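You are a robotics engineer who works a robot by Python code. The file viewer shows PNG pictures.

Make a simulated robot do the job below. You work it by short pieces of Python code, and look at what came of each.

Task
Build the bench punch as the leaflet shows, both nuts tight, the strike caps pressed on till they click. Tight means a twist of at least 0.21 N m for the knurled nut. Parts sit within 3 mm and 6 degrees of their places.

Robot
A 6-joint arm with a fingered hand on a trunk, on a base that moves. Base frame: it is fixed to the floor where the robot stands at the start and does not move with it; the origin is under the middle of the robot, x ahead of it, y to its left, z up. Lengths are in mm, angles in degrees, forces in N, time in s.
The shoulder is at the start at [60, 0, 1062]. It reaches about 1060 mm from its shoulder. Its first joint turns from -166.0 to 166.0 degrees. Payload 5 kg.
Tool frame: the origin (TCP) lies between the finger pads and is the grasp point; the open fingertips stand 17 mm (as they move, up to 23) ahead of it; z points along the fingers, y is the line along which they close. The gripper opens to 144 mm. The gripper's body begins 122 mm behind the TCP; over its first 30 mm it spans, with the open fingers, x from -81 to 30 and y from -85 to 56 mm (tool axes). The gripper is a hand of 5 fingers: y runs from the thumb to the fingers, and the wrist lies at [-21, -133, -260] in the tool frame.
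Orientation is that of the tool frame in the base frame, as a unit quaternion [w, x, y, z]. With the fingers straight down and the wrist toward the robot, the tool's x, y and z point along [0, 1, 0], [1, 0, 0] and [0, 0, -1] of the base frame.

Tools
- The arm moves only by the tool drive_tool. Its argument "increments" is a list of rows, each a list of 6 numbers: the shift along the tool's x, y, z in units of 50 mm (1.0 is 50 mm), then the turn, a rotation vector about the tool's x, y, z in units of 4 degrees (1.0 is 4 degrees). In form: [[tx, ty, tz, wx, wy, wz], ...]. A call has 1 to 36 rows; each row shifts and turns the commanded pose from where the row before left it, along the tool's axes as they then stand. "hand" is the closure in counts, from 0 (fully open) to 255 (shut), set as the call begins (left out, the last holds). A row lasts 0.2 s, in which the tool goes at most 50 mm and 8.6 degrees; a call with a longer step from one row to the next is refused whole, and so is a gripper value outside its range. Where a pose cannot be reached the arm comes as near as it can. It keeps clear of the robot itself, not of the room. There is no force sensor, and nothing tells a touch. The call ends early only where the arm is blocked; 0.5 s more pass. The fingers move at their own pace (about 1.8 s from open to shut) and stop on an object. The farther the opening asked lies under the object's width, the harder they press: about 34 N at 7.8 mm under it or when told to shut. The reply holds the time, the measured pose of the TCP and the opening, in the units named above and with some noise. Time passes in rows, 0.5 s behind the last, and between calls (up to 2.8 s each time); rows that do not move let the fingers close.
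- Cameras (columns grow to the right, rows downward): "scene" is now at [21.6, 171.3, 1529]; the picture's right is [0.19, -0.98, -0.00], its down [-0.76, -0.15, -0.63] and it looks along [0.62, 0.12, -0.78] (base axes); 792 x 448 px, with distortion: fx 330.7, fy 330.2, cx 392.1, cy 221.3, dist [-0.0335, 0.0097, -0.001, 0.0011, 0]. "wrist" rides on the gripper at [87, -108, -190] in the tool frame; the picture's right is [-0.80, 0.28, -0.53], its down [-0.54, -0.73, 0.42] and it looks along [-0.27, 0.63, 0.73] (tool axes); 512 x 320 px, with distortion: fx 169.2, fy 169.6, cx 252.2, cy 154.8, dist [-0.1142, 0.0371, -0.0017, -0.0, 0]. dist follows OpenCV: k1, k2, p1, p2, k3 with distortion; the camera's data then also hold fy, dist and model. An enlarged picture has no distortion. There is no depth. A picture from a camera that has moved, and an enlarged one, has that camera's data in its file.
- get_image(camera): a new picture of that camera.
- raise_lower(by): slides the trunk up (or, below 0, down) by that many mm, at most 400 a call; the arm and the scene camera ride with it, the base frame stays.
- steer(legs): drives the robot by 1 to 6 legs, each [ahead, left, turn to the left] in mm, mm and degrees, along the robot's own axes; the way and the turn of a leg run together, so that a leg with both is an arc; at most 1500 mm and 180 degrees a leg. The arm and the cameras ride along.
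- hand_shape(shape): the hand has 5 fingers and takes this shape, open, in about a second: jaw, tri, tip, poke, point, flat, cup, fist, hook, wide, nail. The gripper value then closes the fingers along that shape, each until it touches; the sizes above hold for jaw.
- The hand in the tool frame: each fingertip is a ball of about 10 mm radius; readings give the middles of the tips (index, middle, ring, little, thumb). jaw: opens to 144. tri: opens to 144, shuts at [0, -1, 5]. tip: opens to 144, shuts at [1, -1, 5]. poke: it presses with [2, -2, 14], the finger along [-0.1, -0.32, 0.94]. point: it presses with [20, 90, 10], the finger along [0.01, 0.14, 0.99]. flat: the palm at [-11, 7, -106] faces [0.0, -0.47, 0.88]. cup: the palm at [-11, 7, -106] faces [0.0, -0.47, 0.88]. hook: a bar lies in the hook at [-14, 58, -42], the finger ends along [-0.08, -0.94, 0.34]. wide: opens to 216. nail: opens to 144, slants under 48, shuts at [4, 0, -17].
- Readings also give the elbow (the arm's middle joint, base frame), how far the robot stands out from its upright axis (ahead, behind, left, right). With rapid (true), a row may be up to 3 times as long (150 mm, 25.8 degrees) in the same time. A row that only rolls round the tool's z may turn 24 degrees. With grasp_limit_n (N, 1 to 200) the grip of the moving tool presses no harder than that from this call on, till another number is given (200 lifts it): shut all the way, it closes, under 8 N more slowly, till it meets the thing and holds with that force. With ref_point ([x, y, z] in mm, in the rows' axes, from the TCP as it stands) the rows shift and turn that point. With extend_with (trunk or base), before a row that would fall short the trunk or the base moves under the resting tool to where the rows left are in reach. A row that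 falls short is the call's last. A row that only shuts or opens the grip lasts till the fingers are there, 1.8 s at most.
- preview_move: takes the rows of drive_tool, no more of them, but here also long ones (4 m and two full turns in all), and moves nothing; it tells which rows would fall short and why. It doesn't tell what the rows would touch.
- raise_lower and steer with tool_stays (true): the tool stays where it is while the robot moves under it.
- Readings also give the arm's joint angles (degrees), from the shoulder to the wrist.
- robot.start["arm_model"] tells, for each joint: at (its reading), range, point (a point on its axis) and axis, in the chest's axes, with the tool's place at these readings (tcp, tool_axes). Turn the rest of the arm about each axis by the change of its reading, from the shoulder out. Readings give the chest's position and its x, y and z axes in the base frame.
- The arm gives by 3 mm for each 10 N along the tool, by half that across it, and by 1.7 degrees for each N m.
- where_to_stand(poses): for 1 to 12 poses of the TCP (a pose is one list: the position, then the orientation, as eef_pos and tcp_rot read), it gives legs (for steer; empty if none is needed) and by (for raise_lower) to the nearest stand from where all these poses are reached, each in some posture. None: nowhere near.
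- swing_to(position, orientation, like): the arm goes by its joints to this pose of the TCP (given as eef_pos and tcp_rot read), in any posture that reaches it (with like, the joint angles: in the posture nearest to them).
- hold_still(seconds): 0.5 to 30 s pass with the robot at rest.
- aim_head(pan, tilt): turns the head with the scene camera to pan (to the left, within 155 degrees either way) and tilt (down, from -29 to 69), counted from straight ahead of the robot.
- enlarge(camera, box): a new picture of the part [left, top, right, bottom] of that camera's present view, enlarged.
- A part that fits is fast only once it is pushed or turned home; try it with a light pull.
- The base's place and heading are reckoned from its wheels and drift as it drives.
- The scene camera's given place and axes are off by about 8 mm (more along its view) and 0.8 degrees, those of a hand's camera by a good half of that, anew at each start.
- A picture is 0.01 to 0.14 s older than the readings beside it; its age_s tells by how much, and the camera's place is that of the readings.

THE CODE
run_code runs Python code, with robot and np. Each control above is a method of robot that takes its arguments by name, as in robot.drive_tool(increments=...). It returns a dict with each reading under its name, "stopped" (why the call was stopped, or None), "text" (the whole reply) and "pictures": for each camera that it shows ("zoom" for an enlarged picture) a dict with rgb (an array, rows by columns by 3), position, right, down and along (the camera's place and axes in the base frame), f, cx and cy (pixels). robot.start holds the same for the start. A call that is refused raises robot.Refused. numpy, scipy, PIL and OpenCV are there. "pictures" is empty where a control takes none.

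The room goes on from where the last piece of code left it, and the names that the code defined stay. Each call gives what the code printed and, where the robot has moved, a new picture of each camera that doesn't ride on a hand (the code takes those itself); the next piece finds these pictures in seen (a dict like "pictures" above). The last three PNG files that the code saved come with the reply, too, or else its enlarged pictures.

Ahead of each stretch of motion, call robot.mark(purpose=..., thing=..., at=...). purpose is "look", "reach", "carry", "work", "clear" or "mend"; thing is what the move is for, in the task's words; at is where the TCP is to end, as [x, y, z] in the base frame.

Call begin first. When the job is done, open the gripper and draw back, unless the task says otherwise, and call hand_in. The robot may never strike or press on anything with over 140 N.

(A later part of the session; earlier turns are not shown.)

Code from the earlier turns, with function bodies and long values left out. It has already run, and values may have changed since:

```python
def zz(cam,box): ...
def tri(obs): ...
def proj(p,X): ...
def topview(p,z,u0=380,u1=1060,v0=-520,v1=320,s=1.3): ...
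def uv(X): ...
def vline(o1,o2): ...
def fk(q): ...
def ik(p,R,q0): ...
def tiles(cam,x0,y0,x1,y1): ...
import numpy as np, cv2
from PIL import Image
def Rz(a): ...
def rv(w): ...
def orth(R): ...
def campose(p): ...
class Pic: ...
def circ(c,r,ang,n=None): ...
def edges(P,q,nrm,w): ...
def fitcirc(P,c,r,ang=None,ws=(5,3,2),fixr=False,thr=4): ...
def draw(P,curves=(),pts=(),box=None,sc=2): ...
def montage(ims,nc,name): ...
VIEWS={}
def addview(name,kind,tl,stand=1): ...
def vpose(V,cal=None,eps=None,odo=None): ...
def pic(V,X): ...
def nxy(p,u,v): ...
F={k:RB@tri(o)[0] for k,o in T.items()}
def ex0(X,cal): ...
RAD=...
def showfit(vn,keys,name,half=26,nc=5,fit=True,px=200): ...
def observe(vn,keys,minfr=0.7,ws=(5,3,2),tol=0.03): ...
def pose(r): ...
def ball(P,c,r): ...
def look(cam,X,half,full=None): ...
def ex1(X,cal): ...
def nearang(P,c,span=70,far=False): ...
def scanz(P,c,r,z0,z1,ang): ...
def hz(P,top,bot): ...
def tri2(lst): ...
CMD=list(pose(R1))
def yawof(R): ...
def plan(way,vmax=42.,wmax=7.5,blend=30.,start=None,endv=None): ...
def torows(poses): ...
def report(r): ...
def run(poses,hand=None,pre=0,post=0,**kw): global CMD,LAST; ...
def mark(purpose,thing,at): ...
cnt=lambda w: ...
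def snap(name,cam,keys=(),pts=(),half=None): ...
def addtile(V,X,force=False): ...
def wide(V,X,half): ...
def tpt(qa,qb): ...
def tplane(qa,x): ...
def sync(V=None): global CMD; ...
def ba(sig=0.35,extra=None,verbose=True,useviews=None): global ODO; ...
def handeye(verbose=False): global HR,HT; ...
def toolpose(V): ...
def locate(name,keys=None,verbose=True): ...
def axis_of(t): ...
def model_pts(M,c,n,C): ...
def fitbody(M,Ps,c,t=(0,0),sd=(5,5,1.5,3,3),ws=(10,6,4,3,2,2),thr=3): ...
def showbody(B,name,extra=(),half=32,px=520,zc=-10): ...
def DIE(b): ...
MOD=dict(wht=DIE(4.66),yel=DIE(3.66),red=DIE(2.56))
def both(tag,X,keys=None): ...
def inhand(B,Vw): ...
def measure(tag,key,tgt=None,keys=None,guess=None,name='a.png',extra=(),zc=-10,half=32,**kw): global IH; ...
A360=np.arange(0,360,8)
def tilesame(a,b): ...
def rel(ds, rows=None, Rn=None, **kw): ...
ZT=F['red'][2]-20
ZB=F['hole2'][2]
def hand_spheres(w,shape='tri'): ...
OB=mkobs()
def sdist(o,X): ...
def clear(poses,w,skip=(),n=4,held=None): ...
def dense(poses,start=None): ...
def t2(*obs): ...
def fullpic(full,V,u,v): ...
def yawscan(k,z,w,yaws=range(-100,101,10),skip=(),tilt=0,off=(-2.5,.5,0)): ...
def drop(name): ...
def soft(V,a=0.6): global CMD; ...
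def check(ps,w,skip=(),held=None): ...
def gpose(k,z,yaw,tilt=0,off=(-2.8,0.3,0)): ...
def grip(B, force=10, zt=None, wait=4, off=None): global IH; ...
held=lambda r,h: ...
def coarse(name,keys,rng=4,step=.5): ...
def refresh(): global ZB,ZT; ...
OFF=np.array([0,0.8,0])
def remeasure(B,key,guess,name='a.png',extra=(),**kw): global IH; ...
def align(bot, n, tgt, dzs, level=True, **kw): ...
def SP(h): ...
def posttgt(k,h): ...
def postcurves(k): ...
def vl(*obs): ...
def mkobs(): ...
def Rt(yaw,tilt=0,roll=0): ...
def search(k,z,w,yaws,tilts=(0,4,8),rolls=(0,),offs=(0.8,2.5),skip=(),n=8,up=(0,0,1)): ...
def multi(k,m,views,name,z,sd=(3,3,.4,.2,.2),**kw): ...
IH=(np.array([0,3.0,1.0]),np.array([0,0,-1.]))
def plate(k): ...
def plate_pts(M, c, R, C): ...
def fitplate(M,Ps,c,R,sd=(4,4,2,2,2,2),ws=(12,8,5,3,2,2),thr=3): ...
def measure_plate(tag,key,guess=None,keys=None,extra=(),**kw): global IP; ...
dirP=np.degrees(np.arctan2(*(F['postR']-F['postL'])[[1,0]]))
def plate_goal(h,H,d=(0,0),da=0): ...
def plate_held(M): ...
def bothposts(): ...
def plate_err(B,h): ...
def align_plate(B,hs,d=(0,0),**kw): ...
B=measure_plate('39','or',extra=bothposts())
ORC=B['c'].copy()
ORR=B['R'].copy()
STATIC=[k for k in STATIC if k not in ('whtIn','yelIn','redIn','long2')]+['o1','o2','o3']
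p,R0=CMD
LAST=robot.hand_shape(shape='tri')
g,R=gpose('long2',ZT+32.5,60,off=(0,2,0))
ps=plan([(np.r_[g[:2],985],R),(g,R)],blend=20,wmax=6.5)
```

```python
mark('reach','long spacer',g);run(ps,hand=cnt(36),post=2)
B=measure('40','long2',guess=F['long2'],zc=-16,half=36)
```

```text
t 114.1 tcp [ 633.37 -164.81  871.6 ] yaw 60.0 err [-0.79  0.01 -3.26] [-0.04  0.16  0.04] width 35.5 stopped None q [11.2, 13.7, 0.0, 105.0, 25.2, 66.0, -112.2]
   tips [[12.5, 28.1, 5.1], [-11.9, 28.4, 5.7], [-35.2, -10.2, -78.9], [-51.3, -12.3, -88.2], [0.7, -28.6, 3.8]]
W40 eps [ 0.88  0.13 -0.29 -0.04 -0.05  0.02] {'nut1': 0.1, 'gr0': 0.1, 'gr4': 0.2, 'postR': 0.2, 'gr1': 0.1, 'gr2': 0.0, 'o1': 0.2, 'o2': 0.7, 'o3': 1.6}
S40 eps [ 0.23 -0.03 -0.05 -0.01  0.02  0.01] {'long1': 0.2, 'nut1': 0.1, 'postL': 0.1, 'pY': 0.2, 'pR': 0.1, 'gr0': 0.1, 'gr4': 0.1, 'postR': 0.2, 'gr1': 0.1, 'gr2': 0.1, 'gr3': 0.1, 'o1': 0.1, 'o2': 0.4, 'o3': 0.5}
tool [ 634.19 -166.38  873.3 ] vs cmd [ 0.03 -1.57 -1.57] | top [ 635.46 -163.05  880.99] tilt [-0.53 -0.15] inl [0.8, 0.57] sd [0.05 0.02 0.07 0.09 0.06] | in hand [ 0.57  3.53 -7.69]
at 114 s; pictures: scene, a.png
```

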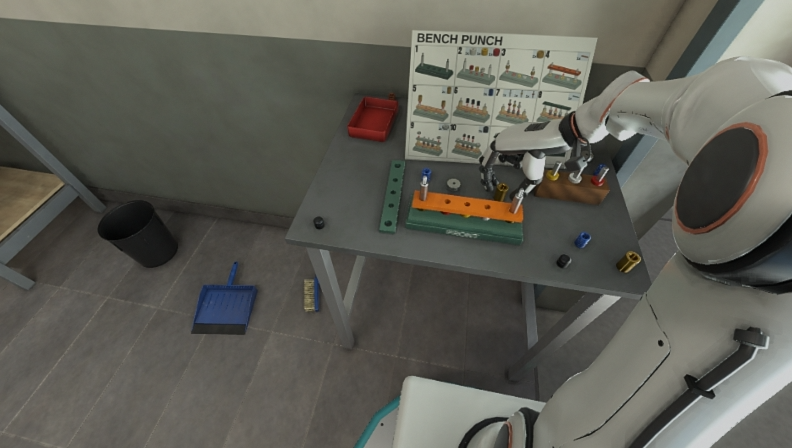

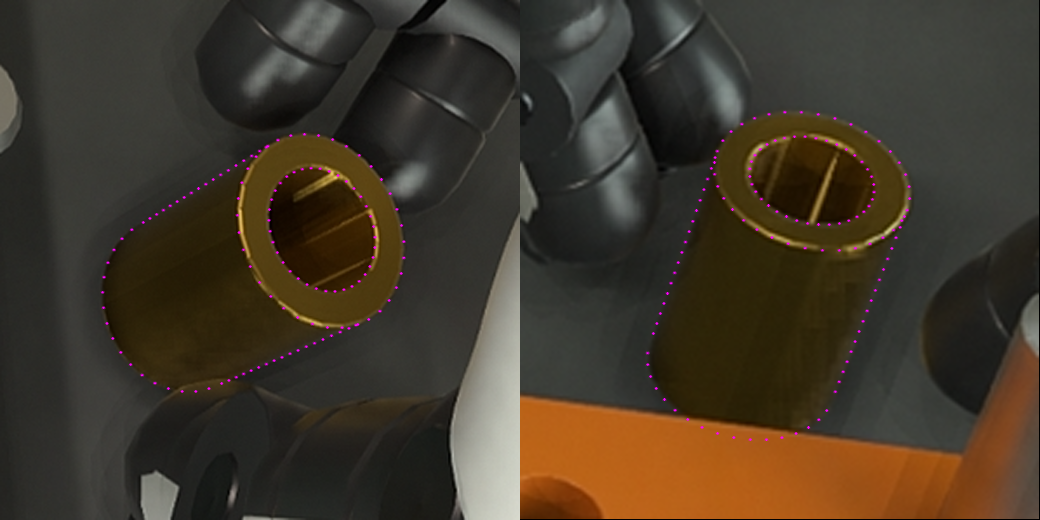

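```python
def remark(V,keys):
    for k in keys:
        P=pic(V,F[k]);c,r,e,fr,_=fitcirc(P,F[k],RAD[k]);print(k,c-F[k],round(r,2),fr)
        if fr>.85: F[k]=c
remark(B['Vs'],['o1','o2','o3']);drop('W40');drop('S40')
OFF=np.array([0,2.0,0])
ps0=grip(B);p=ps0[-1][0]
R=Rt(40);g=posttgt('postL',79+38.7)-R@IH[0]
ps=plan([(p+[0,0,70],None),(p+[-10,25,135],Rt(56)),(np.r_[g[:2],1018],R),(g,R)],blend=22,start=ps0[-1])
check(ps,16,skip=['long2','postLs'],held=held(10,38.7))
mark('reach','long spacer',p);run(ps0,hand=255,grasp_limit_n=10)
assert 10<LAST['width']<22
mark('carry','long spacer',g);run(ps,post=2)
del OB['long2']
B=measure('41','long2',posttgt('postL',74),extra=postcurves('postL'),zc=-22,half=36)
```

```text
o1 [0.01 0.05 0.  ] 6.49 1.0
o2 [-0.19 -0.02  0.  ] 6.49 1.0
o3 [-0.22 -0.02  0.  ] 6.51 0.9888888888888889
9 rows; clearance [('postL', 0.0), ('base', 21.8), ('orIn', 36.5), ('postRs', 42.2)] | every row is in reach
t 115.5 tcp [ 631.89 -163.54  873.1 ] yaw 60.0 err [-2.56  1.23 -0.2 ] [-0.09  0.12  0.04] width 16.3 stopped None q [11.0, 13.5, 0.0, 105.2, 25.3, 65.8, -112.0]
   tips [[12.3, 15.8, 6.1], [-11.6, 17.4, 5.4], [-35.1, -10.5, -82.6], [-51.8, -10.2, -92.7], [-0.3, -19.9, 4.4]]
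t 117.8 tcp [545.86  11.25 983.4 ] yaw 39.7 err [0.15 1.4  1.12] [ 0.04  0.41 -0.26] width 18.0 stopped None q [-16.0, -10.7, 0.0, 116.4, 8.4, 48.9, -48.0]
   tips [[12.3, 15.8, 6.1], [-13.4, 18.1, 4.5], [-35.7, -5.8, -92.8], [-52.1, -8.2, -100.6], [0.0, -18.8, 3.8]]
W41 eps [-0.4  -0.28 -0.22 -0.02 -0.03 -0.09] {'pY': 0.1, 'gr4': 0.1, 'gr1': 0.1, 'gr2': 0.2, 'gr3': 0.3, 'o1': 0.6, 'o2': 0.1, 'o3': 0.1}
S41 eps [ 0.06 -0.34  0.12  0.02  0.01  0.01] {'long1': 0.2, 'nut1': 0.1, 'pY': 0.1, 'pW': 0.1, 'pR': 0.1, 'gr0': 0.0, 'gr4': 0.1, 'gr1': 0.0, 'gr2': 0.1, 'gr3': 0.3, 'o1': 0.4, 'o2': 0.2, 'o3': 0.2}
tool [544.87  10.2  983.03] vs cmd [-0.85  0.36  0.75] | top [547.85  10.93 990.66] tilt [0.22 1.26] inl [0.74, 0.62] sd [0.1  0.02 0.12 0.09 0.06] | in hand [-1.33  2.73 -7.64]
bottom - target [ 0.45 -1.05  5.7 ]  top - target [ 0.6  -0.2  44.39]
at 118 s; pictures: scene, a.png
```

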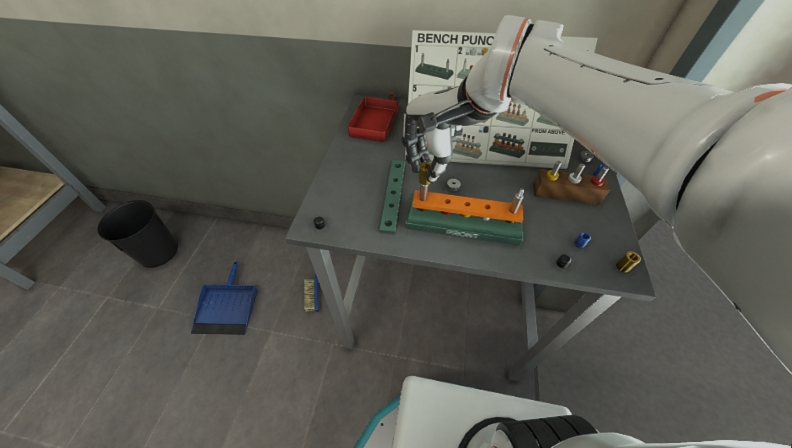

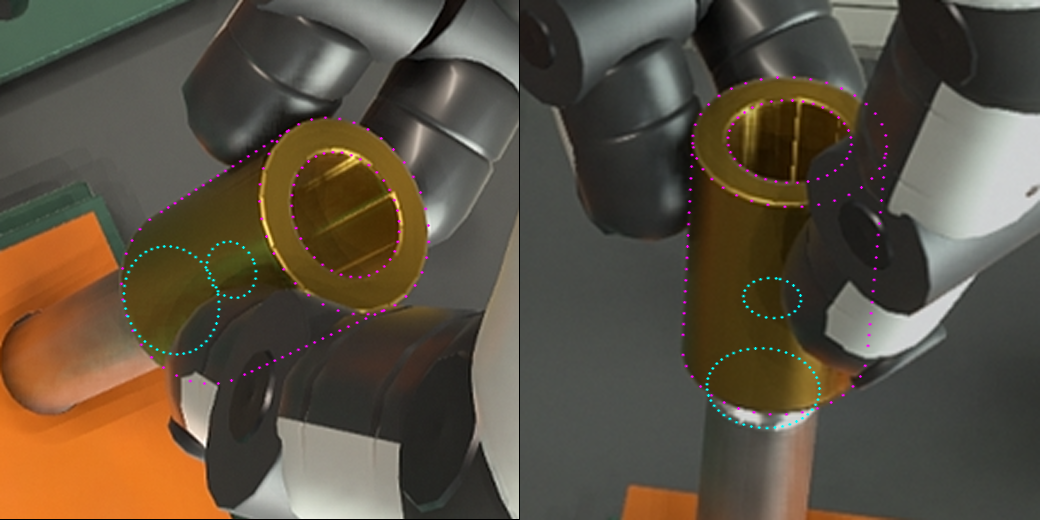

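```python
drop('W41');drop('S41');tg=posttgt('postL',74)
mark('carry','long spacer',CMD[0]+[0,0,-51])
align(B['bot'],B['n'],tg+[-0.3,0,0],[3.5,1,-2,-6],post=1)
B=measure('42','long2',tg,extra=postcurves('postL'),zc=-22,half=36)
```

```text
t 119.0 tcp [543.32  11.61 970.8 ] yaw 39.9 err [-1.52  1.38  0.24] [-0.1   0.01 -0.13] width 18.0 stopped None q [-15.4, -10.9, 0.0, 118.7, 12.4, 46.0, -50.3]
   tips [[12.3, 15.8, 6.1], [-13.4, 18.1, 4.5], [-35.7, -5.8, -92.8], [-52.1, -8.2, -100.6], [0.0, -18.8, 3.8]]
W42 eps [ 0.84 -0.16  0.57 -0.01  0.04  0.06] {'pY': 0.1, 'gr4': 0.2, 'gr1': 0.1, 'gr2': 0.2, 'gr3': 0.1, 'o1': 0.3, 'o2': 0.2, 'o3': 0.1}
S42 eps [ 0.   -0.21 -0.03  0.01  0.    0.01] {'long1': 0.2, 'nut1': 0.1, 'pY': 0.1, 'pW': 0.1, 'gr0': 0.1, 'gr4': 0.1, 'postR': 0.3, 'gr1': 0.0, 'gr2': 0.1, 'gr3': 0.3, 'o1': 0.4, 'o2': 0.1, 'o3': 0.2}
tool [544.55  11.26 971.86] vs cmd [-0.29  1.03  1.3 ] | top [547.97  11.98 978.71] tilt [-0.44  0.54] inl [0.73, 0.59] sd [0.11 0.02 0.13 0.09 0.06] | in hand [-1.53  3.19 -6.82]
bottom - target [ 1.02  0.49 -6.26]  top - target [ 0.72  0.85 32.44]
at 119 s; pictures: scene, a.png
```

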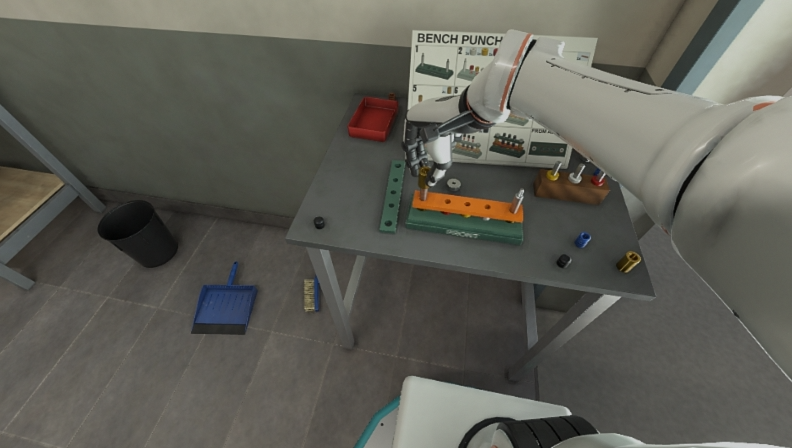

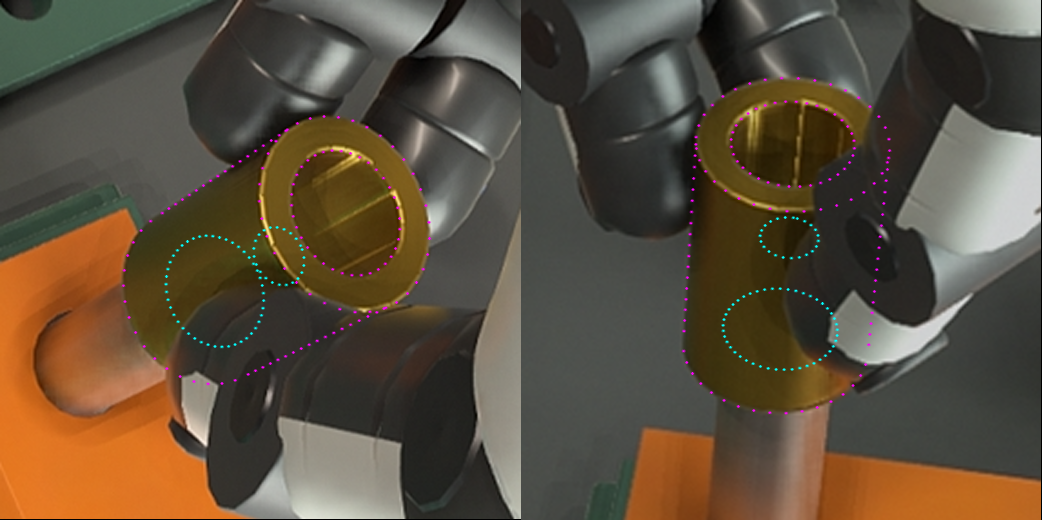

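```python
drop('W42');drop('S42');soft(B['Vw'],0.5);dz=toolpose(B['Vw'])[0][2]-CMD[0][2]
h=B['bot'][2]-ZB-28;p,R=CMD
run(plan([(p+[-0.5,-0.6,-6],None),(p+[-0.9,-0.6,-(h-0.8)],None)],vmax=15,blend=2))
OB['lL']=('cyl',F['postL'][:2].copy(),13.5,ZT,ZB+66.7)
STATIC.remove('long1')
g,R=gpose('long1',ZT+32.5,20,off=OFF);p=CMD[0]
ps=plan([(np.r_[p[:2],1000],Rt(38)),(np.r_[g[:2]+[8,60],990],R),(g+[0,0,55],R),(g,R)],blend=28)
check(ps,36,skip=['long1','lL'])
mark('clear','long spacer',CMD[0]);rel([[0,0,0]]*2,hand=cnt(37))
mark('reach','second long spacer',g);run(ps,post=2)
B=measure('43','long1',guess=F['long1'],zc=-16,half=36)
Image.fromarray(wide(B['Vs'],posttgt('postL',40)+[0,-50,0],70).rgb).save('b.png')
```

```text
t 120.1 tcp [544.17  11.49 931.4 ] yaw 39.9 err [ 0.37  1.35 -0.86] [-0.02  0.06 -0.04] width 17.9 stopped None q [-15.3, -9.3, 0.0, 122.8, 17.6, 40.0, -53.1]
   tips [[12.3, 15.8, 6.1], [-13.4, 18.1, 4.5], [-35.7, -5.8, -92.8], [-52.1, -8.2, -100.6], [-0.5, -18.9, 3.4]]
15 rows; clearance [('postL', 7.6), ('postLs', 9.4), ('postRs', 16.4), ('orIn', 19.8)] | every row is in reach
t 121.8 tcp [543.23  10.4  932.4 ] yaw 39.8 err [-0.57  0.26  0.14] [ 0.07 -0.01 -0.06] width 38.0 stopped None q [-15.3, -9.3, 0.0, 122.8, 17.5, 40.1, -53.0]
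   tips [[13.0, 28.9, 5.5], [-12.5, 27.6, 5.1], [-35.0, -8.4, -79.4], [-51.4, -10.3, -88.3], [0.4, -28.8, 4.5]]
t 125.8 tcp [ 488.81 -413.43  873.6 ] yaw 20.0 err [-0.27  1.48 -1.26] [ 0.09  0.07 -0.03] width 38.0 stopped None q [45.7, -2.1, 0.0, 123.8, 28.8, 59.7, -108.5]
   tips [[13.0, 28.9, 5.5], [-12.6, 29.0, 5.7], [-36.0, -9.9, -78.8], [-51.4, -10.3, -88.3], [0.4, -28.8, 4.5]]
W43 eps [-0.02  0.22  0.22  0.06 -0.04  0.06] {'nut1': 0.2, 'o3': 0.1}
S43 eps [-0.11 -0.4  -0.02  0.02 -0.    0.02] {'nut1': 0.2, 'postL': 0.3, 'pY': 0.0, 'pW': 0.1, 'pR': 0.1, 'gr0': 0.1, 'gr4': 0.1, 'postR': 0.2, 'gr1': 0.1, 'gr2': 0.1, 'gr3': 0.2, 'o1': 0.4, 'o2': 0.3, 'o3': 0.2}
tool [ 488.46 -413.84  875.17] vs cmd [-0.63  1.07  0.3 ] | top [ 492.7  -415.86  878.96] tilt [-0.25  0.16] inl [0.51, 0.84] sd [0.06 0.04 0.07 0.12 0.08] | in hand [-3.34  3.28 -3.81]
at 126 s; pictures: scene, a.png, b.png
```

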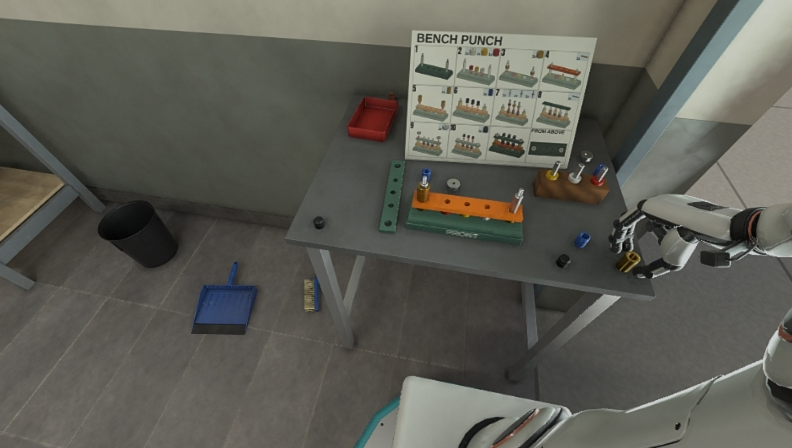

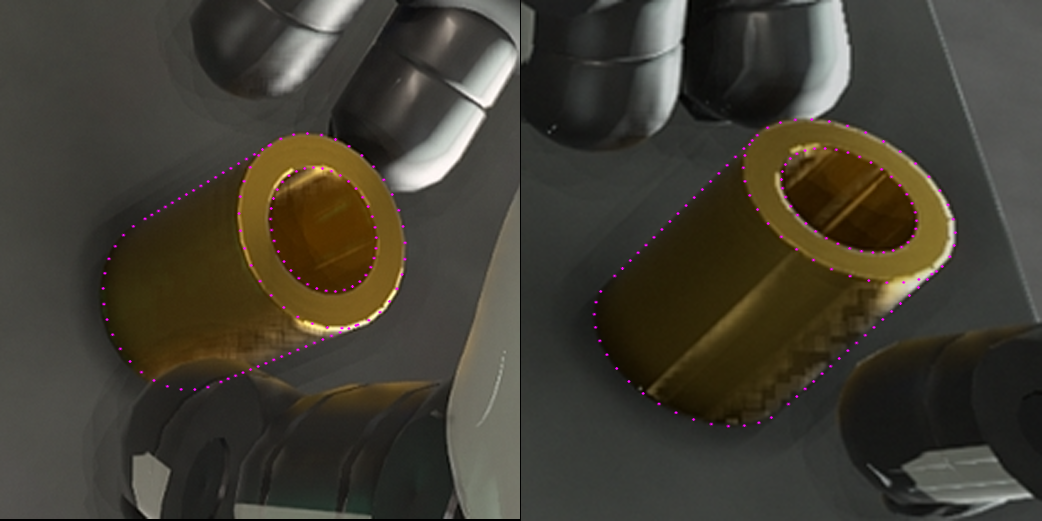

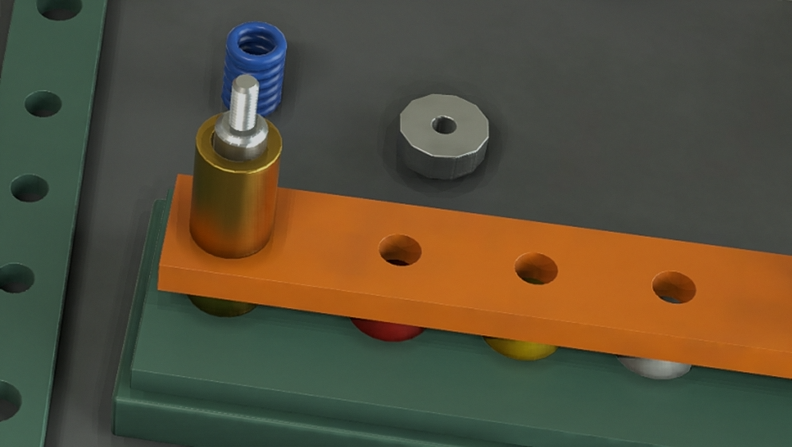

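```python
def relock(B,key,tag,z=None,extra_keys=()):
    # use the untouched part itself as a landmark for the wrist picture
    locate('W'+tag,STATIC+[key]+list(extra_keys))
    return remeasure(B,key,np.r_[F[key][:2],F[key][2] if z is None else z],sd=(1,1,.2,.5,.5))
B=relock(B,'long1','43');drop('W43');drop('S43')
ps0=grip(B,zt=-7);p=ps0[-1][0];print(p-CMD[0])
R=Rt(20);g=posttgt('postR',79+38.7)-R@IH[0]
ps=plan([(p+[0,0,60],None),(p+[12,50,140],R),(np.r_[g[:2],1018],R),(g,R)],blend=22,start=ps0[-1])
check(ps,16,skip=['long1','postRs'],held=held(10,38.7))
mark('reach','second long spacer',p);run(ps0,hand=255,grasp_limit_n=10)
assert 10<LAST['width']<22
mark('carry','second long spacer',g);run(ps,post=2)
del OB['long1']
B=measure('44','long1',posttgt('postR',74),extra=postcurves('postR'),zc=-22,half=36)
```

```text
W43 eps [ 0.61  1.19 -0.47  0.07 -0.05  0.03] {'nut1': 0.2, 'o3': 0.1, 'long1': 0.0}
top [ 491.07 -414.3   881.13] tilt [-0.17  0.25] [0.72, 0.82] in hand [-1.98  1.35 -6.65]
[ 0.07 -2.08 -0.36]
10 rows; clearance [('postR', 0.0), ('spr1', 41.5), ('orIn', 46.0), ('sR', 58.0)] | every row is in reach
t 127.3 tcp [ 489.06 -414.02  874.2 ] yaw 20.0 err [-0.11  0.95  0.06] [-0.07 -0.08 -0.17] width 14.6 stopped None q [45.8, -1.8, 0.0, 123.5, 28.8, 59.8, -108.5]
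   tips [[13.0, 16.9, 6.6], [-12.1, 16.9, 5.0], [-36.1, -10.3, -81.9], [-51.1, -11.7, -92.0], [-0.5, -21.3, 3.9]]
t 129.9 tcp [ 547.94 -180.28  984.2 ] yaw 20.0 err [ 0.35 -0.72  1.24] [-0.17 -0.15 -0.03] width 14.8 stopped None q [8.4, -17.3, 0.0, 122.1, 10.5, 51.1, -54.5]
   tips [[12.7, 15.8, 5.9], [-12.6, 15.8, 5.2], [-36.0, -6.8, -93.1], [-52.2, -9.3, -100.4], [0.4, -20.4, 4.5]]
W44 eps [ 0.48 -0.26 -0.82  0.01 -0.03 -0.11] {'nut1': 0.4, 'postL': 0.3, 'pR': 0.1, 'gr0': 0.1, 'gr4': 0.1, 'gr1': 0.1, 'gr2': 0.4, 'gr3': 0.2, 'o1': 0.3, 'o2': 0.2, 'o3': 0.2}
S44 eps [-0.15 -0.05  0.15 -0.    0.01  0.01] {'nut1': 0.0, 'postL': 0.3, 'pW': 0.1, 'pR': 0.0, 'gr0': 0.1, 'gr4': 0.1, 'gr1': 0.1, 'gr2': 0.1, 'gr3': 0.2, 'o1': 0.4, 'o2': 0.2, 'o3': 0.3}
tool [ 548.79 -180.17  983.91] vs cmd [ 1.2  -0.6   0.95] | top [ 550.59 -180.19  990.95] tilt [-0.13  2.1 ] inl [0.71, 0.52] sd [0.09 0.04 0.12 0.1  0.07] | in hand [-0.68  1.7  -7.03]
bottom - target [ 1.21 -2.73  6.01]  top - target [ 1.12 -1.31 44.68]
at 130 s; pictures: scene, a.png
```

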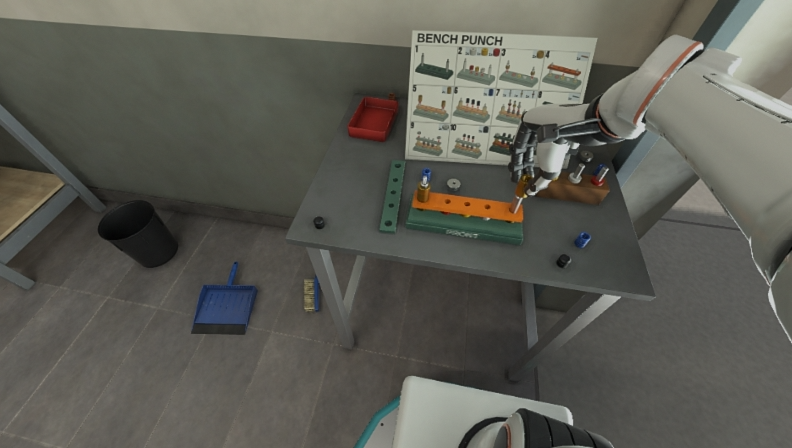

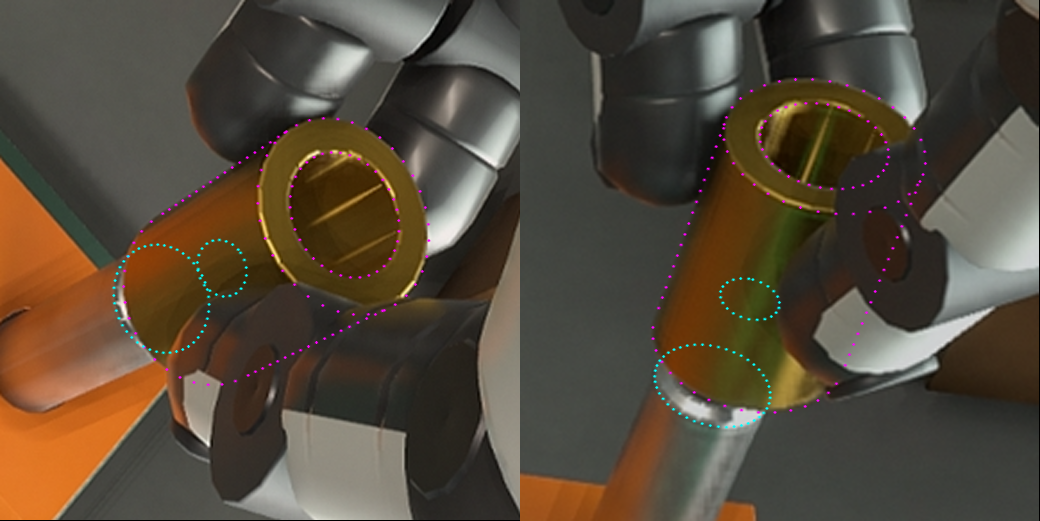

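```python
drop('W44');drop('S44');tg=posttgt('postR',74)
mark('carry','second long spacer',CMD[0]+[0,0,-51])
align(B['bot'],B['n'],tg+[-0.4,-0.1,0],[4,1.5,-2,-6],post=1)
B=measure('45','long1',tg,extra=postcurves('postR'),zc=-22,half=36)
```

```text
t 131.2 tcp [ 546.76 -178.27  971.4 ] yaw 20.0 err [ 0.71 -0.21  0.38] [-0.32 -0.26 -0.03] width 14.7 stopped None q [9.7, -16.7, 0.0, 123.8, 14.9, 50.3, -57.8]
   tips [[12.7, 15.8, 5.9], [-12.6, 15.8, 5.2], [-36.0, -6.8, -93.1], [-52.2, -9.3, -100.4], [0.4, -20.4, 4.5]]
W45 eps [-0.24  0.5  -0.04  0.   -0.07 -0.1 ] {'nut1': 0.4, 'postL': 0.2, 'pR': 0.0, 'gr0': 0.1, 'gr4': 0.1, 'gr1': 0.1, 'gr3': 0.2, 'o1': 0.1, 'o2': 0.4, 'o3': 0.2}
S45 eps [ 0.18 -0.23  0.09  0.01  0.02  0.02] {'nut1': 0.2, 'postL': 0.3, 'pW': 0.2, 'pR': 0.1, 'gr0': 0.1, 'gr4': 0.1, 'gr1': 0.1, 'gr2': 0.1, 'gr3': 0.2, 'o1': 0.3, 'o2': 0.2, 'o3': 0.1}
tool [ 547.51 -178.7   971.75] vs cmd [ 1.45 -0.64  0.73] | top [ 549.7  -179.25  978.18] tilt [-0.57 -0.16] inl [0.71, 0.49] sd [0.09 0.03 0.12 0.09 0.07] | in hand [-1.07  1.96 -6.45]
bottom - target [ 0.61 -0.26 -6.78]  top - target [ 0.23 -0.37 31.92]
at 131 s; pictures: scene, a.png
```

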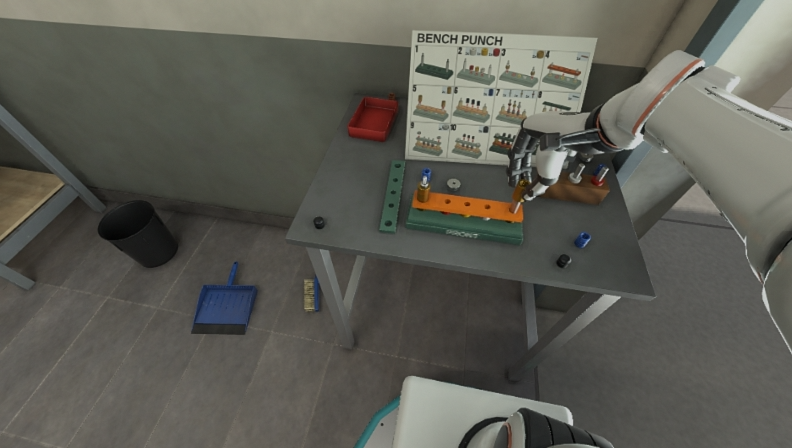

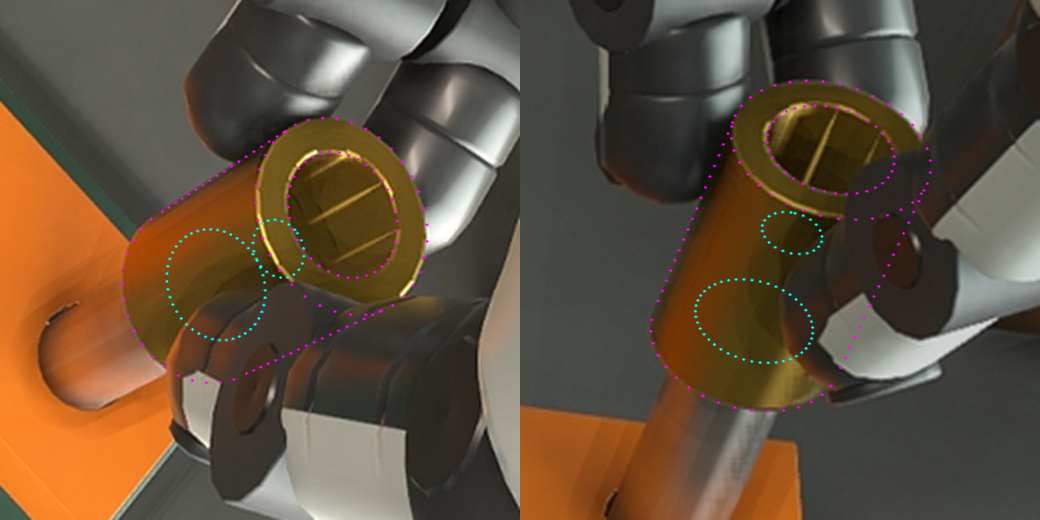

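```python
drop('W45');drop('S45');soft(B['Vw'],0.5);dz=toolpose(B['Vw'])[0][2]-CMD[0][2]
h=B['bot'][2]-ZB-28;p,R=CMD
run(plan([(p+[-0.2,0.3,-6],None),(p+[-0.6,0.3,-(h-0.8)],None)],vmax=15,blend=2))
OB['lR']=('cyl',F['postR'][:2].copy(),13.5,ZT,ZB+66.7)
b=multi('spr1','spr',['S0','W0','W1','S1'],'b.png',ZT+31,sd=(3,3,1,.2,.2),ws=(8,6,4,3,2));F['spr1']=b['c'].copy()
b=multi('spr3','spr',['S0','W0','W1','S1'],'c.png',ZT+31,sd=(3,3,1,.2,.2),ws=(8,6,4,3,2));F['spr3']=b['c'].copy()
refresh()
for k in ('spr1','spr2','spr3'): MOD[k]=MOD['spr']
search('spr2',ZT+27,24,range(-70,11,5),tilts=(0,),n=5)
g,R=gpose('spr1',ZT+27,20,off=OFF);p=CMD[0]
ps=plan([(np.r_[p[:2],992],R),(np.r_[g[:2]+[3,30],985],R),(g+[0,0,55],R),(g,R)],blend=25)
check(ps,32,skip=['spr1','lR'])
mark('clear','second long spacer',CMD[0]);rel([[0,0,0]]*2,hand=cnt(32))
mark('reach','spring',g);run(ps,post=2)
B=measure('46','spr1',guess=F['spr1'],zc=-14,sd=(2,2,.3,.5,.5))
```

```text
t 132.9 tcp [ 546.49 -177.1   933.1 ] yaw 20.1 err [0.31 0.98 0.14] [-0.04 -0.17  0.08] width 14.1 stopped None q [9.6, -15.2, 0.0, 128.0, 19.9, 44.3, -60.3]
   tips [[12.7, 15.8, 5.9], [-12.6, 15.8, 5.2], [-36.0, -6.8, -93.1], [-52.2, -9.3, -100.4], [-1.2, -19.5, 4.2]]
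spr1 [ 533.17 -333.8   873.75] was [ 532.01 -333.9   872.72] [0.76, 0.71, 0.77, 0.73] [0.05 0.04 0.06]
spr3 [664.7   17.09 873.27] was [665.56  16.65 871.32] [0.76, 0.41, 0.71, 0.81] [0.05 0.04 0.04]
(-60, 0, 0, 2.5, [('frame', 12.7), ('block', 23.7), ('nut2', 26.8)])
(-60, 0, 0, 0.8, [('frame', 11.2), ('block', 24.5), ('nut2', 27.1)])
(-55, 0, 0, 2.5, [('frame', 10.4), ('block', 21.1), ('nut2', 25.2)])
(-65, 0, 0, 2.5, [('frame', 10.3), ('block', 26.5), ('nut2', 28.6)])
(-35, 0, 0, 2.5, [('frame', 10.0), ('block', 12.8), ('pR', 18.6)])
8 rows; clearance [('postRs', 4.8), ('postR', 6.0), ('orIn', 20.9), ('sR', 34.1)] | every row is in reach
t 134.6 tcp [ 545.93 -177.7   933.7 ] yaw 20.1 err [-0.25  0.38  0.74] [-0.27 -0.07  0.08] width 31.6 stopped None q [9.6, -15.3, 0.0, 128.1, 19.9, 44.3, -60.3]
   tips [[13.1, 26.4, 6.5], [-12.2, 26.8, 6.4], [-34.5, -10.9, -79.4], [-51.7, -11.3, -89.2], [0.0, -27.7, 3.5]]
t 136.9 tcp [ 529.31 -333.    869.  ] yaw 19.9 err [-1.98  1.48 -0.36] [ 0.07 -0.09 -0.07] width 31.6 stopped None q [32.7, -4.6, 0.0, 127.3, 32.5, 49.2, -95.9]
   tips [[12.7, 27.7, 6.2], [-12.2, 26.8, 6.4], [-35.4, -10.6, -78.9], [-52.7, -10.3, -87.9], [0.0, -27.7, 3.5]]
W46 eps [ 0.76  0.65  1.02  0.12 -0.06  0.01] {'nut1': 0.2, 'o1': 0.3, 'o2': 0.1, 'o3': 0.1}
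S46 eps [-0.13 -0.27 -0.03  0.01 -0.    0.02] {'nut1': 0.2, 'postL': 0.4, 'pY': 0.1, 'pW': 0.1, 'pR': 0.1, 'gr0': 0.1, 'gr4': 0.0, 'postR': 0.1, 'gr1': 0.1, 'gr2': 0.1, 'gr3': 0.3, 'o1': 0.4, 'o2': 0.2, 'o3': 0.2}
tool [ 530.3  -334.49  869.22] vs cmd [-0.99 -0.01 -0.15] | top [ 533.72 -334.2   873.29] tilt [ 0.54 -0.65] inl [0.73, 0.71] sd [0.12 0.07 0.13 0.23 0.16] | in hand [-0.89  3.32 -4.06]
at 137 s; pictures: scene, b.png, c.png, a.png
```

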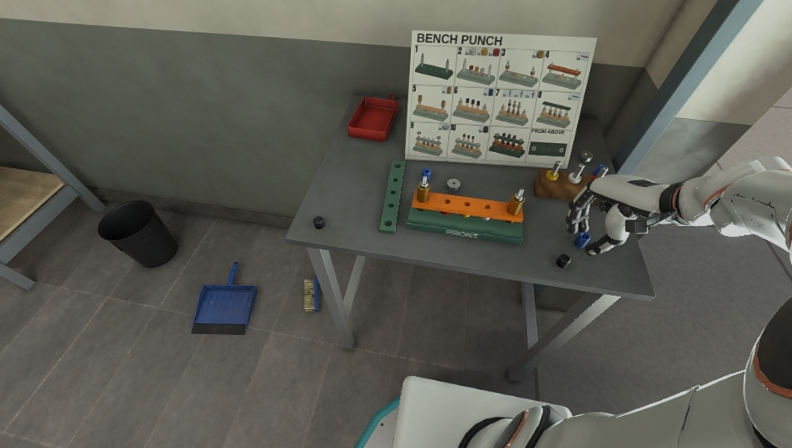

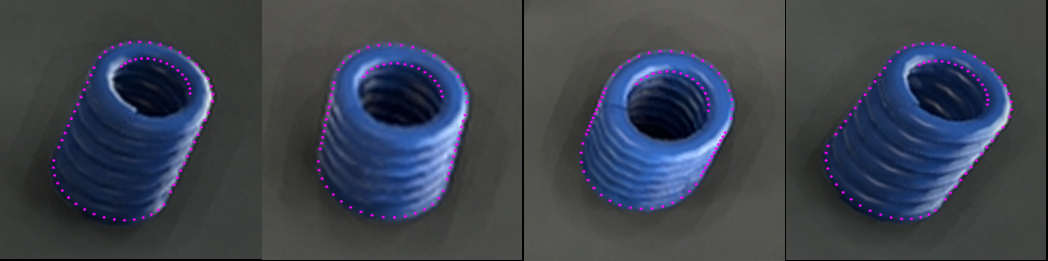

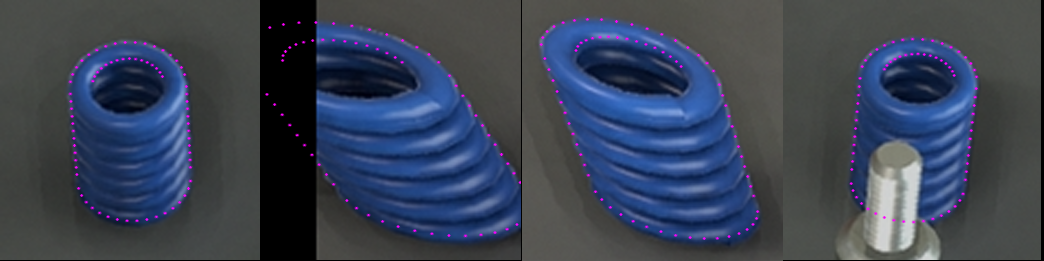

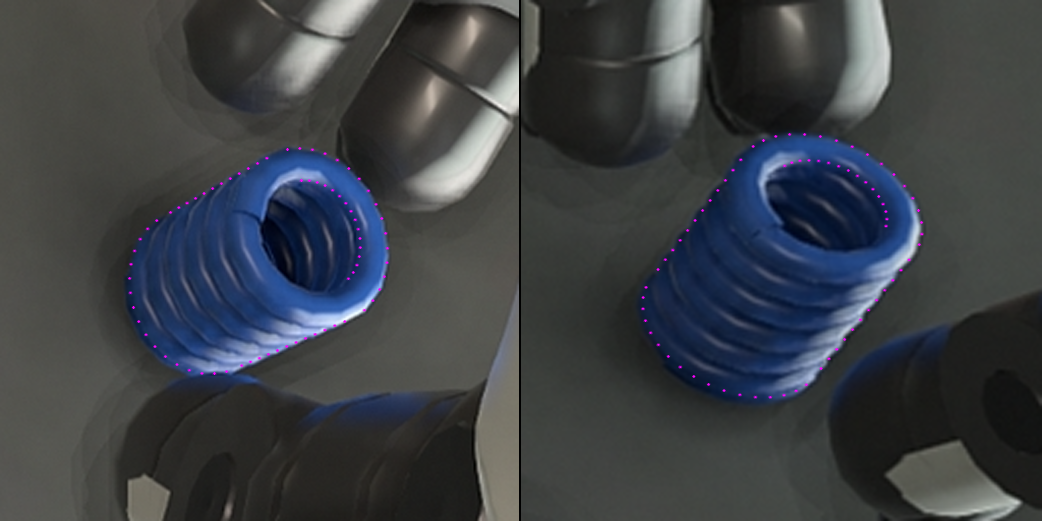

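```python
best=[]
for h in (29.5,30,30.5,31,31.5):
    M=dict(c=[(-1.2,10.65,'far'),(-0.7,7.15,'near'),(-h+1.2,10.65,'near')],l=[(-h+3,-3,10.5)],h=h)
    out=[]
    for k,vs in (('spr1',['S0','W0','W1','S1','W46','S46']),('spr2',['S0','W0','W1','W14']),('spr3',['S0','W1','S1'])):
        Ps=[pic(VIEWS[v],F[k]-[0,0,12]) for v in vs];b=fitbody(M,Ps,np.r_[F[k][:2],ZT+h],sd=(3,3,1,.1,.1),ws=(5,3,2,2));out.append((b['c']-[0,0,ZT+h],np.mean(b['inl']).round(2)))
    print(h,out)
```

```text
29.5 [(array([ 533.41, -333.96,    0.7 ]), np.float64(0.74)), (array([ 765.29, -411.71,    0.73]), np.float64(0.87)), (array([664.76,  17.17,   0.54]), np.float64(0.86))]
30 [(array([ 533.48, -333.99,    0.19]), np.float64(0.73)), (array([ 765.28, -411.7 ,    0.33]), np.float64(0.88)), (array([664.73,  17.14,   0.13]), np.float64(0.86))]
30.5 [(array([ 533.5 , -333.99,   -0.28]), np.float64(0.68)), (array([ 765.27, -411.72,   -0.09]), np.float64(0.8)), (array([664.71,  17.13,  -0.31]), np.float64(0.82))]
31 [(array([ 533.49, -333.99,   -0.8 ]), np.float64(0.6)), (array([ 765.27, -411.71,   -0.61]), np.float64(0.72)), (array([664.73,  17.12,  -0.86]), np.float64(0.74))]
31.5 [(array([ 533.51, -333.99,   -1.33]), np.float64(0.58)), (array([ 765.25, -411.68,   -1.13]), np.float64(0.72)), (array([664.72,  17.12,  -1.35]), np.float64(0.73))]
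at 137 s; pictures: none, as the robot has not moved
```

```python
M=dict(c=[(-1.0,10.65,'far'),(-0.5,7.15,'near'),(-28.6,10.65,'near')],l=[(-27,-3,10.5)],h=30)
for k in ('spr','spr1','spr2','spr3'): MOD[k]=M
F['spr1']=np.array([533.48,-333.99,ZT+30]);F['spr2']=np.array([765.28,-411.7,ZT+30]);F['spr3']=np.array([664.73,17.14,ZT+30])
B=remeasure(B,'spr1',F['spr1'],sd=(1,1,.2,.3,.3));drop('W46');drop('S46')
ps0=grip(B);p=ps0[-1][0]
R=Rt(20);g=F['o3']+[0,0,34]-R@IH[0]
ps=plan([(p+[0,0,55],None),(p+[3,35,135],R),(np.r_[g[:2],1008],R),(g,R)],blend=22,start=ps0[-1])
check(ps,11,skip=['spr1','orIn'],held=held(10,30))
mark('reach','spring',p);run(ps0,hand=255,grasp_limit_n=10)
assert 5<LAST['width']<18
mark('carry','spring',g);run(ps,post=2)
del OB['spr1']
B=measure('47','spr1',F['o3'],extra=[circ(F['o3'],6.48,A360)],zc=-16,sd=(4,4,.6,3,3))
```

```text
top [ 533.73 -334.17  872.02] tilt [-0.32  0.1 ] [0.61, 0.76] in hand [-0.86  3.34 -2.8 ]
11 rows; clearance [('postRs', 12.3), ('whtIn', 16.5), ('lR', 21.6), ('postR', 26.5)] | every row is in reach
t 138.4 tcp [ 532.02 -334.93  868.3 ] yaw 19.9 err [ 0.16 -0.08 -0.92] [ 0.05  0.04 -0.  ] width 10.8 stopped None q [32.7, -4.3, 0.0, 127.0, 32.4, 49.2, -95.8]
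   tips [[13.3, 13.6, 5.6], [-12.1, 14.4, 4.2], [-35.4, -10.2, -81.5], [-51.0, -10.6, -91.0], [-0.8, -17.5, 4.5]]
t 141.1 tcp [ 547.11 -126.82  931.4 ] yaw 20.1 err [-0.07 -0.28 -0.08] [-0.15  0.17  0.08] width 9.9 stopped None q [-0.7, -15.7, 0.0, 128.3, 10.6, 39.2, -42.9]
   tips [[13.3, 13.6, 5.6], [-11.8, 13.1, 5.3], [-35.0, -6.7, -92.9], [-52.1, -6.9, -99.2], [-0.4, -18.8, 3.5]]
W47 eps [-0.27  0.3  -1.13  0.03 -0.08  0.02] {'nut1': 0.4, 'postL': 0.1, 'pW': 0.1, 'pR': 0.0, 'gr0': 0.3, 'gr4': 0.2, 'gr1': 0.1, 'gr2': 0.2, 'gr3': 0.2, 'o1': 0.2, 'o2': 0.4}
S47 eps [ 0.07 -0.13 -0.07  0.01  0.01  0.01] {'nut1': 0.1, 'postL': 0.1, 'pW': 0.1, 'gr0': 0.1, 'gr4': 0.1, 'postR': 0.2, 'gr1': 0.1, 'gr2': 0.2, 'gr3': 0.1, 'o1': 0.3, 'o2': 0.2}
tool [ 547.57 -125.77  930.98] vs cmd [ 0.39  0.78 -0.5 ] | top [ 549.33 -124.8   933.74] tilt [0.72 2.8 ] inl [0.53, 0.59] sd [0.15 0.05 0.19 0.18 0.14] | in hand [ 0.31  1.98 -2.77]
bottom - target [-0.11 -0.4   3.51]  top - target [ 0.27  1.06 33.47]
at 141 s; pictures: scene, a.png
```

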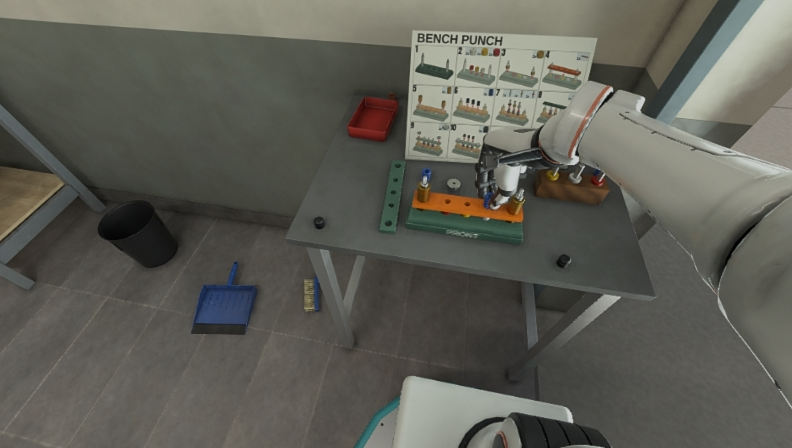

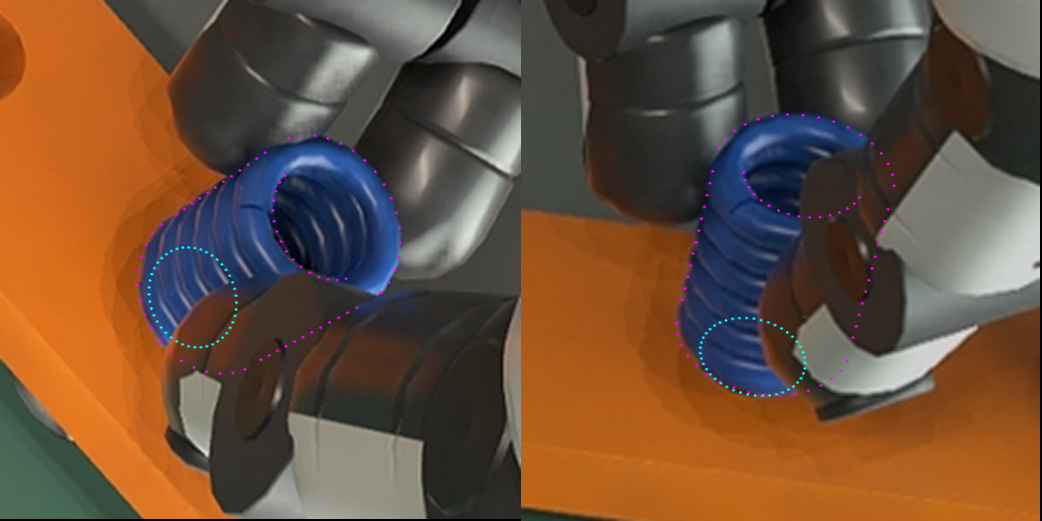

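```python
drop('W47');drop('S47')
mark('carry','spring',CMD[0]+[0,0,-3.5])
align(B['bot'],B['n'],F['o3']+[-0.3,0,0],[2.2,0.8,0.0],post=2)
B=measure('48','spr1',F['o3'],extra=[circ(F['o3'],6.48,A360)],zc=-16,sd=(4,4,.6,3,3))
```

```text
t 142.2 tcp [ 547.12 -127.85  928.6 ] yaw 19.9 err [ 0.47 -0.36  0.7 ] [-0.07  0.19 -0.06] width 8.7 stopped None q [1.8, -15.8, 0.0, 129.7, 18.2, 38.8, -50.0]
   tips [[13.1, 13.2, 5.8], [-11.8, 13.1, 5.3], [-35.0, -6.7, -92.9], [-52.1, -6.9, -99.2], [0.2, -19.2, 4.0]]
W48 eps [ 0.72  0.65  0.38 -0.02  0.01  0.04] {'nut1': 0.1, 'postL': 0.6, 'pW': 0.1, 'gr0': 0.1, 'gr4': 0.3, 'gr1': 0.2, 'gr2': 0.0, 'gr3': 0.7, 'o1': 0.3, 'o2': 0.2}
S48 eps [ 0.   -0.03  0.05  0.    0.02  0.  ] {'nut1': 0.0, 'postL': 0.0, 'gr0': 0.1, 'gr4': 0.1, 'gr1': 0.1, 'gr2': 0.2, 'gr3': 0.0, 'o1': 0.2, 'o2': 0.2}
tool [ 547.07 -127.65  927.53] vs cmd [ 0.42 -0.16 -0.38] | top [ 548.29 -126.96  930.43] tilt [ 0.38 -0.04] inl [0.6, 0.6] sd [0.14 0.05 0.18 0.17 0.13] | in hand [ 0.35  1.47 -2.85]
bottom - target [-0.97 -1.08  0.16]  top - target [-0.77 -1.1  30.16]
at 142 s; pictures: scene, a.png
```

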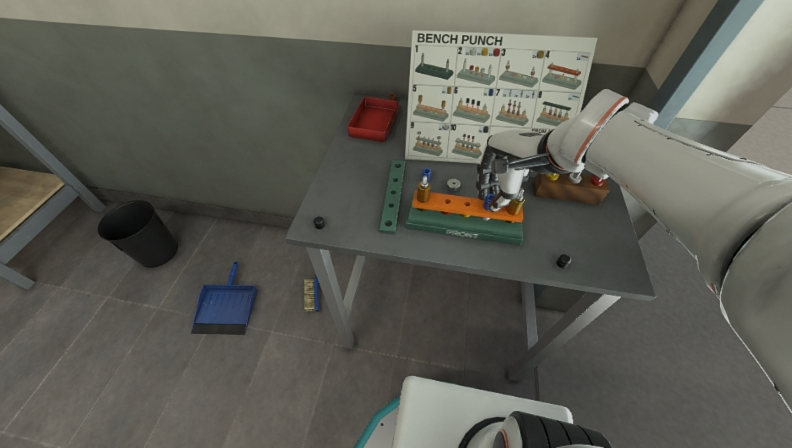

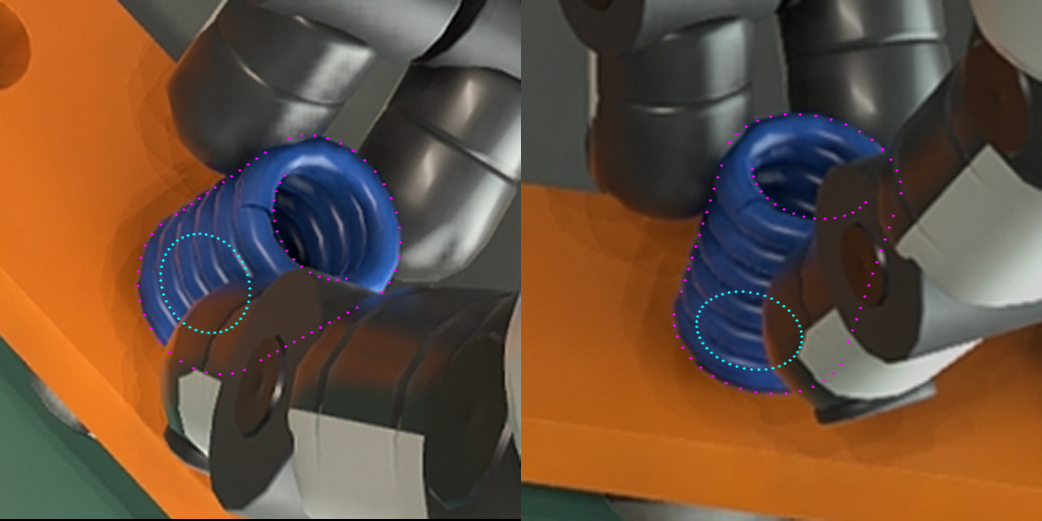

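```python
drop('W48');drop('S48')
rel([[0.8,0.9,0.1]],post=2)
B=measure('49','spr1',F['o3'],extra=[circ(F['o3'],6.48,A360)],zc=-16,sd=(4,4,.6,3,3))
```

```text
t 142.9 tcp [ 548.91 -125.41  928.6 ] yaw 19.9 err [1.47 1.18 0.6 ] [-0.07  0.19 -0.06] width 8.8 stopped None q [1.5, -15.7, 0.0, 129.5, 17.9, 38.7, -49.4]
   tips [[13.1, 13.2, 5.8], [-12.9, 13.2, 5.3], [-35.0, -6.7, -92.9], [-52.1, -6.9, -99.2], [0.1, -19.2, 4.2]]
W49 eps [ 0.88  0.31 -1.31 -0.04  0.05 -0.08] {'nut1': 0.2, 'postL': 0.2, 'pW': 0.2, 'gr0': 0.1, 'gr4': 0.2, 'gr1': 0.0, 'gr2': 0.1, 'gr3': 0.3, 'o1': 0.5, 'o2': 0.1}
S49 eps [ 0.06 -0.07  0.03  0.01  0.02 -0.01] {'nut1': 0.1, 'postL': 0.1, 'gr0': 0.1, 'gr4': 0.1, 'postR': 0.2, 'gr1': 0.2, 'gr2': 0.2, 'gr3': 0.1, 'o1': 0.3, 'o2': 0.2}
tool [ 548.17 -125.93  928.02] vs cmd [0.73 0.66 0.02] | top [ 548.92 -125.43  931.01] tilt [-1.39 -0.25] inl [0.57, 0.58] sd [0.16 0.05 0.19 0.2  0.14] | in hand [ 0.33  0.95 -2.96]
bottom - target [0.59 0.55 0.75]  top - target [-0.14  0.43 30.74]
at 143 s; pictures: scene, a.png
```

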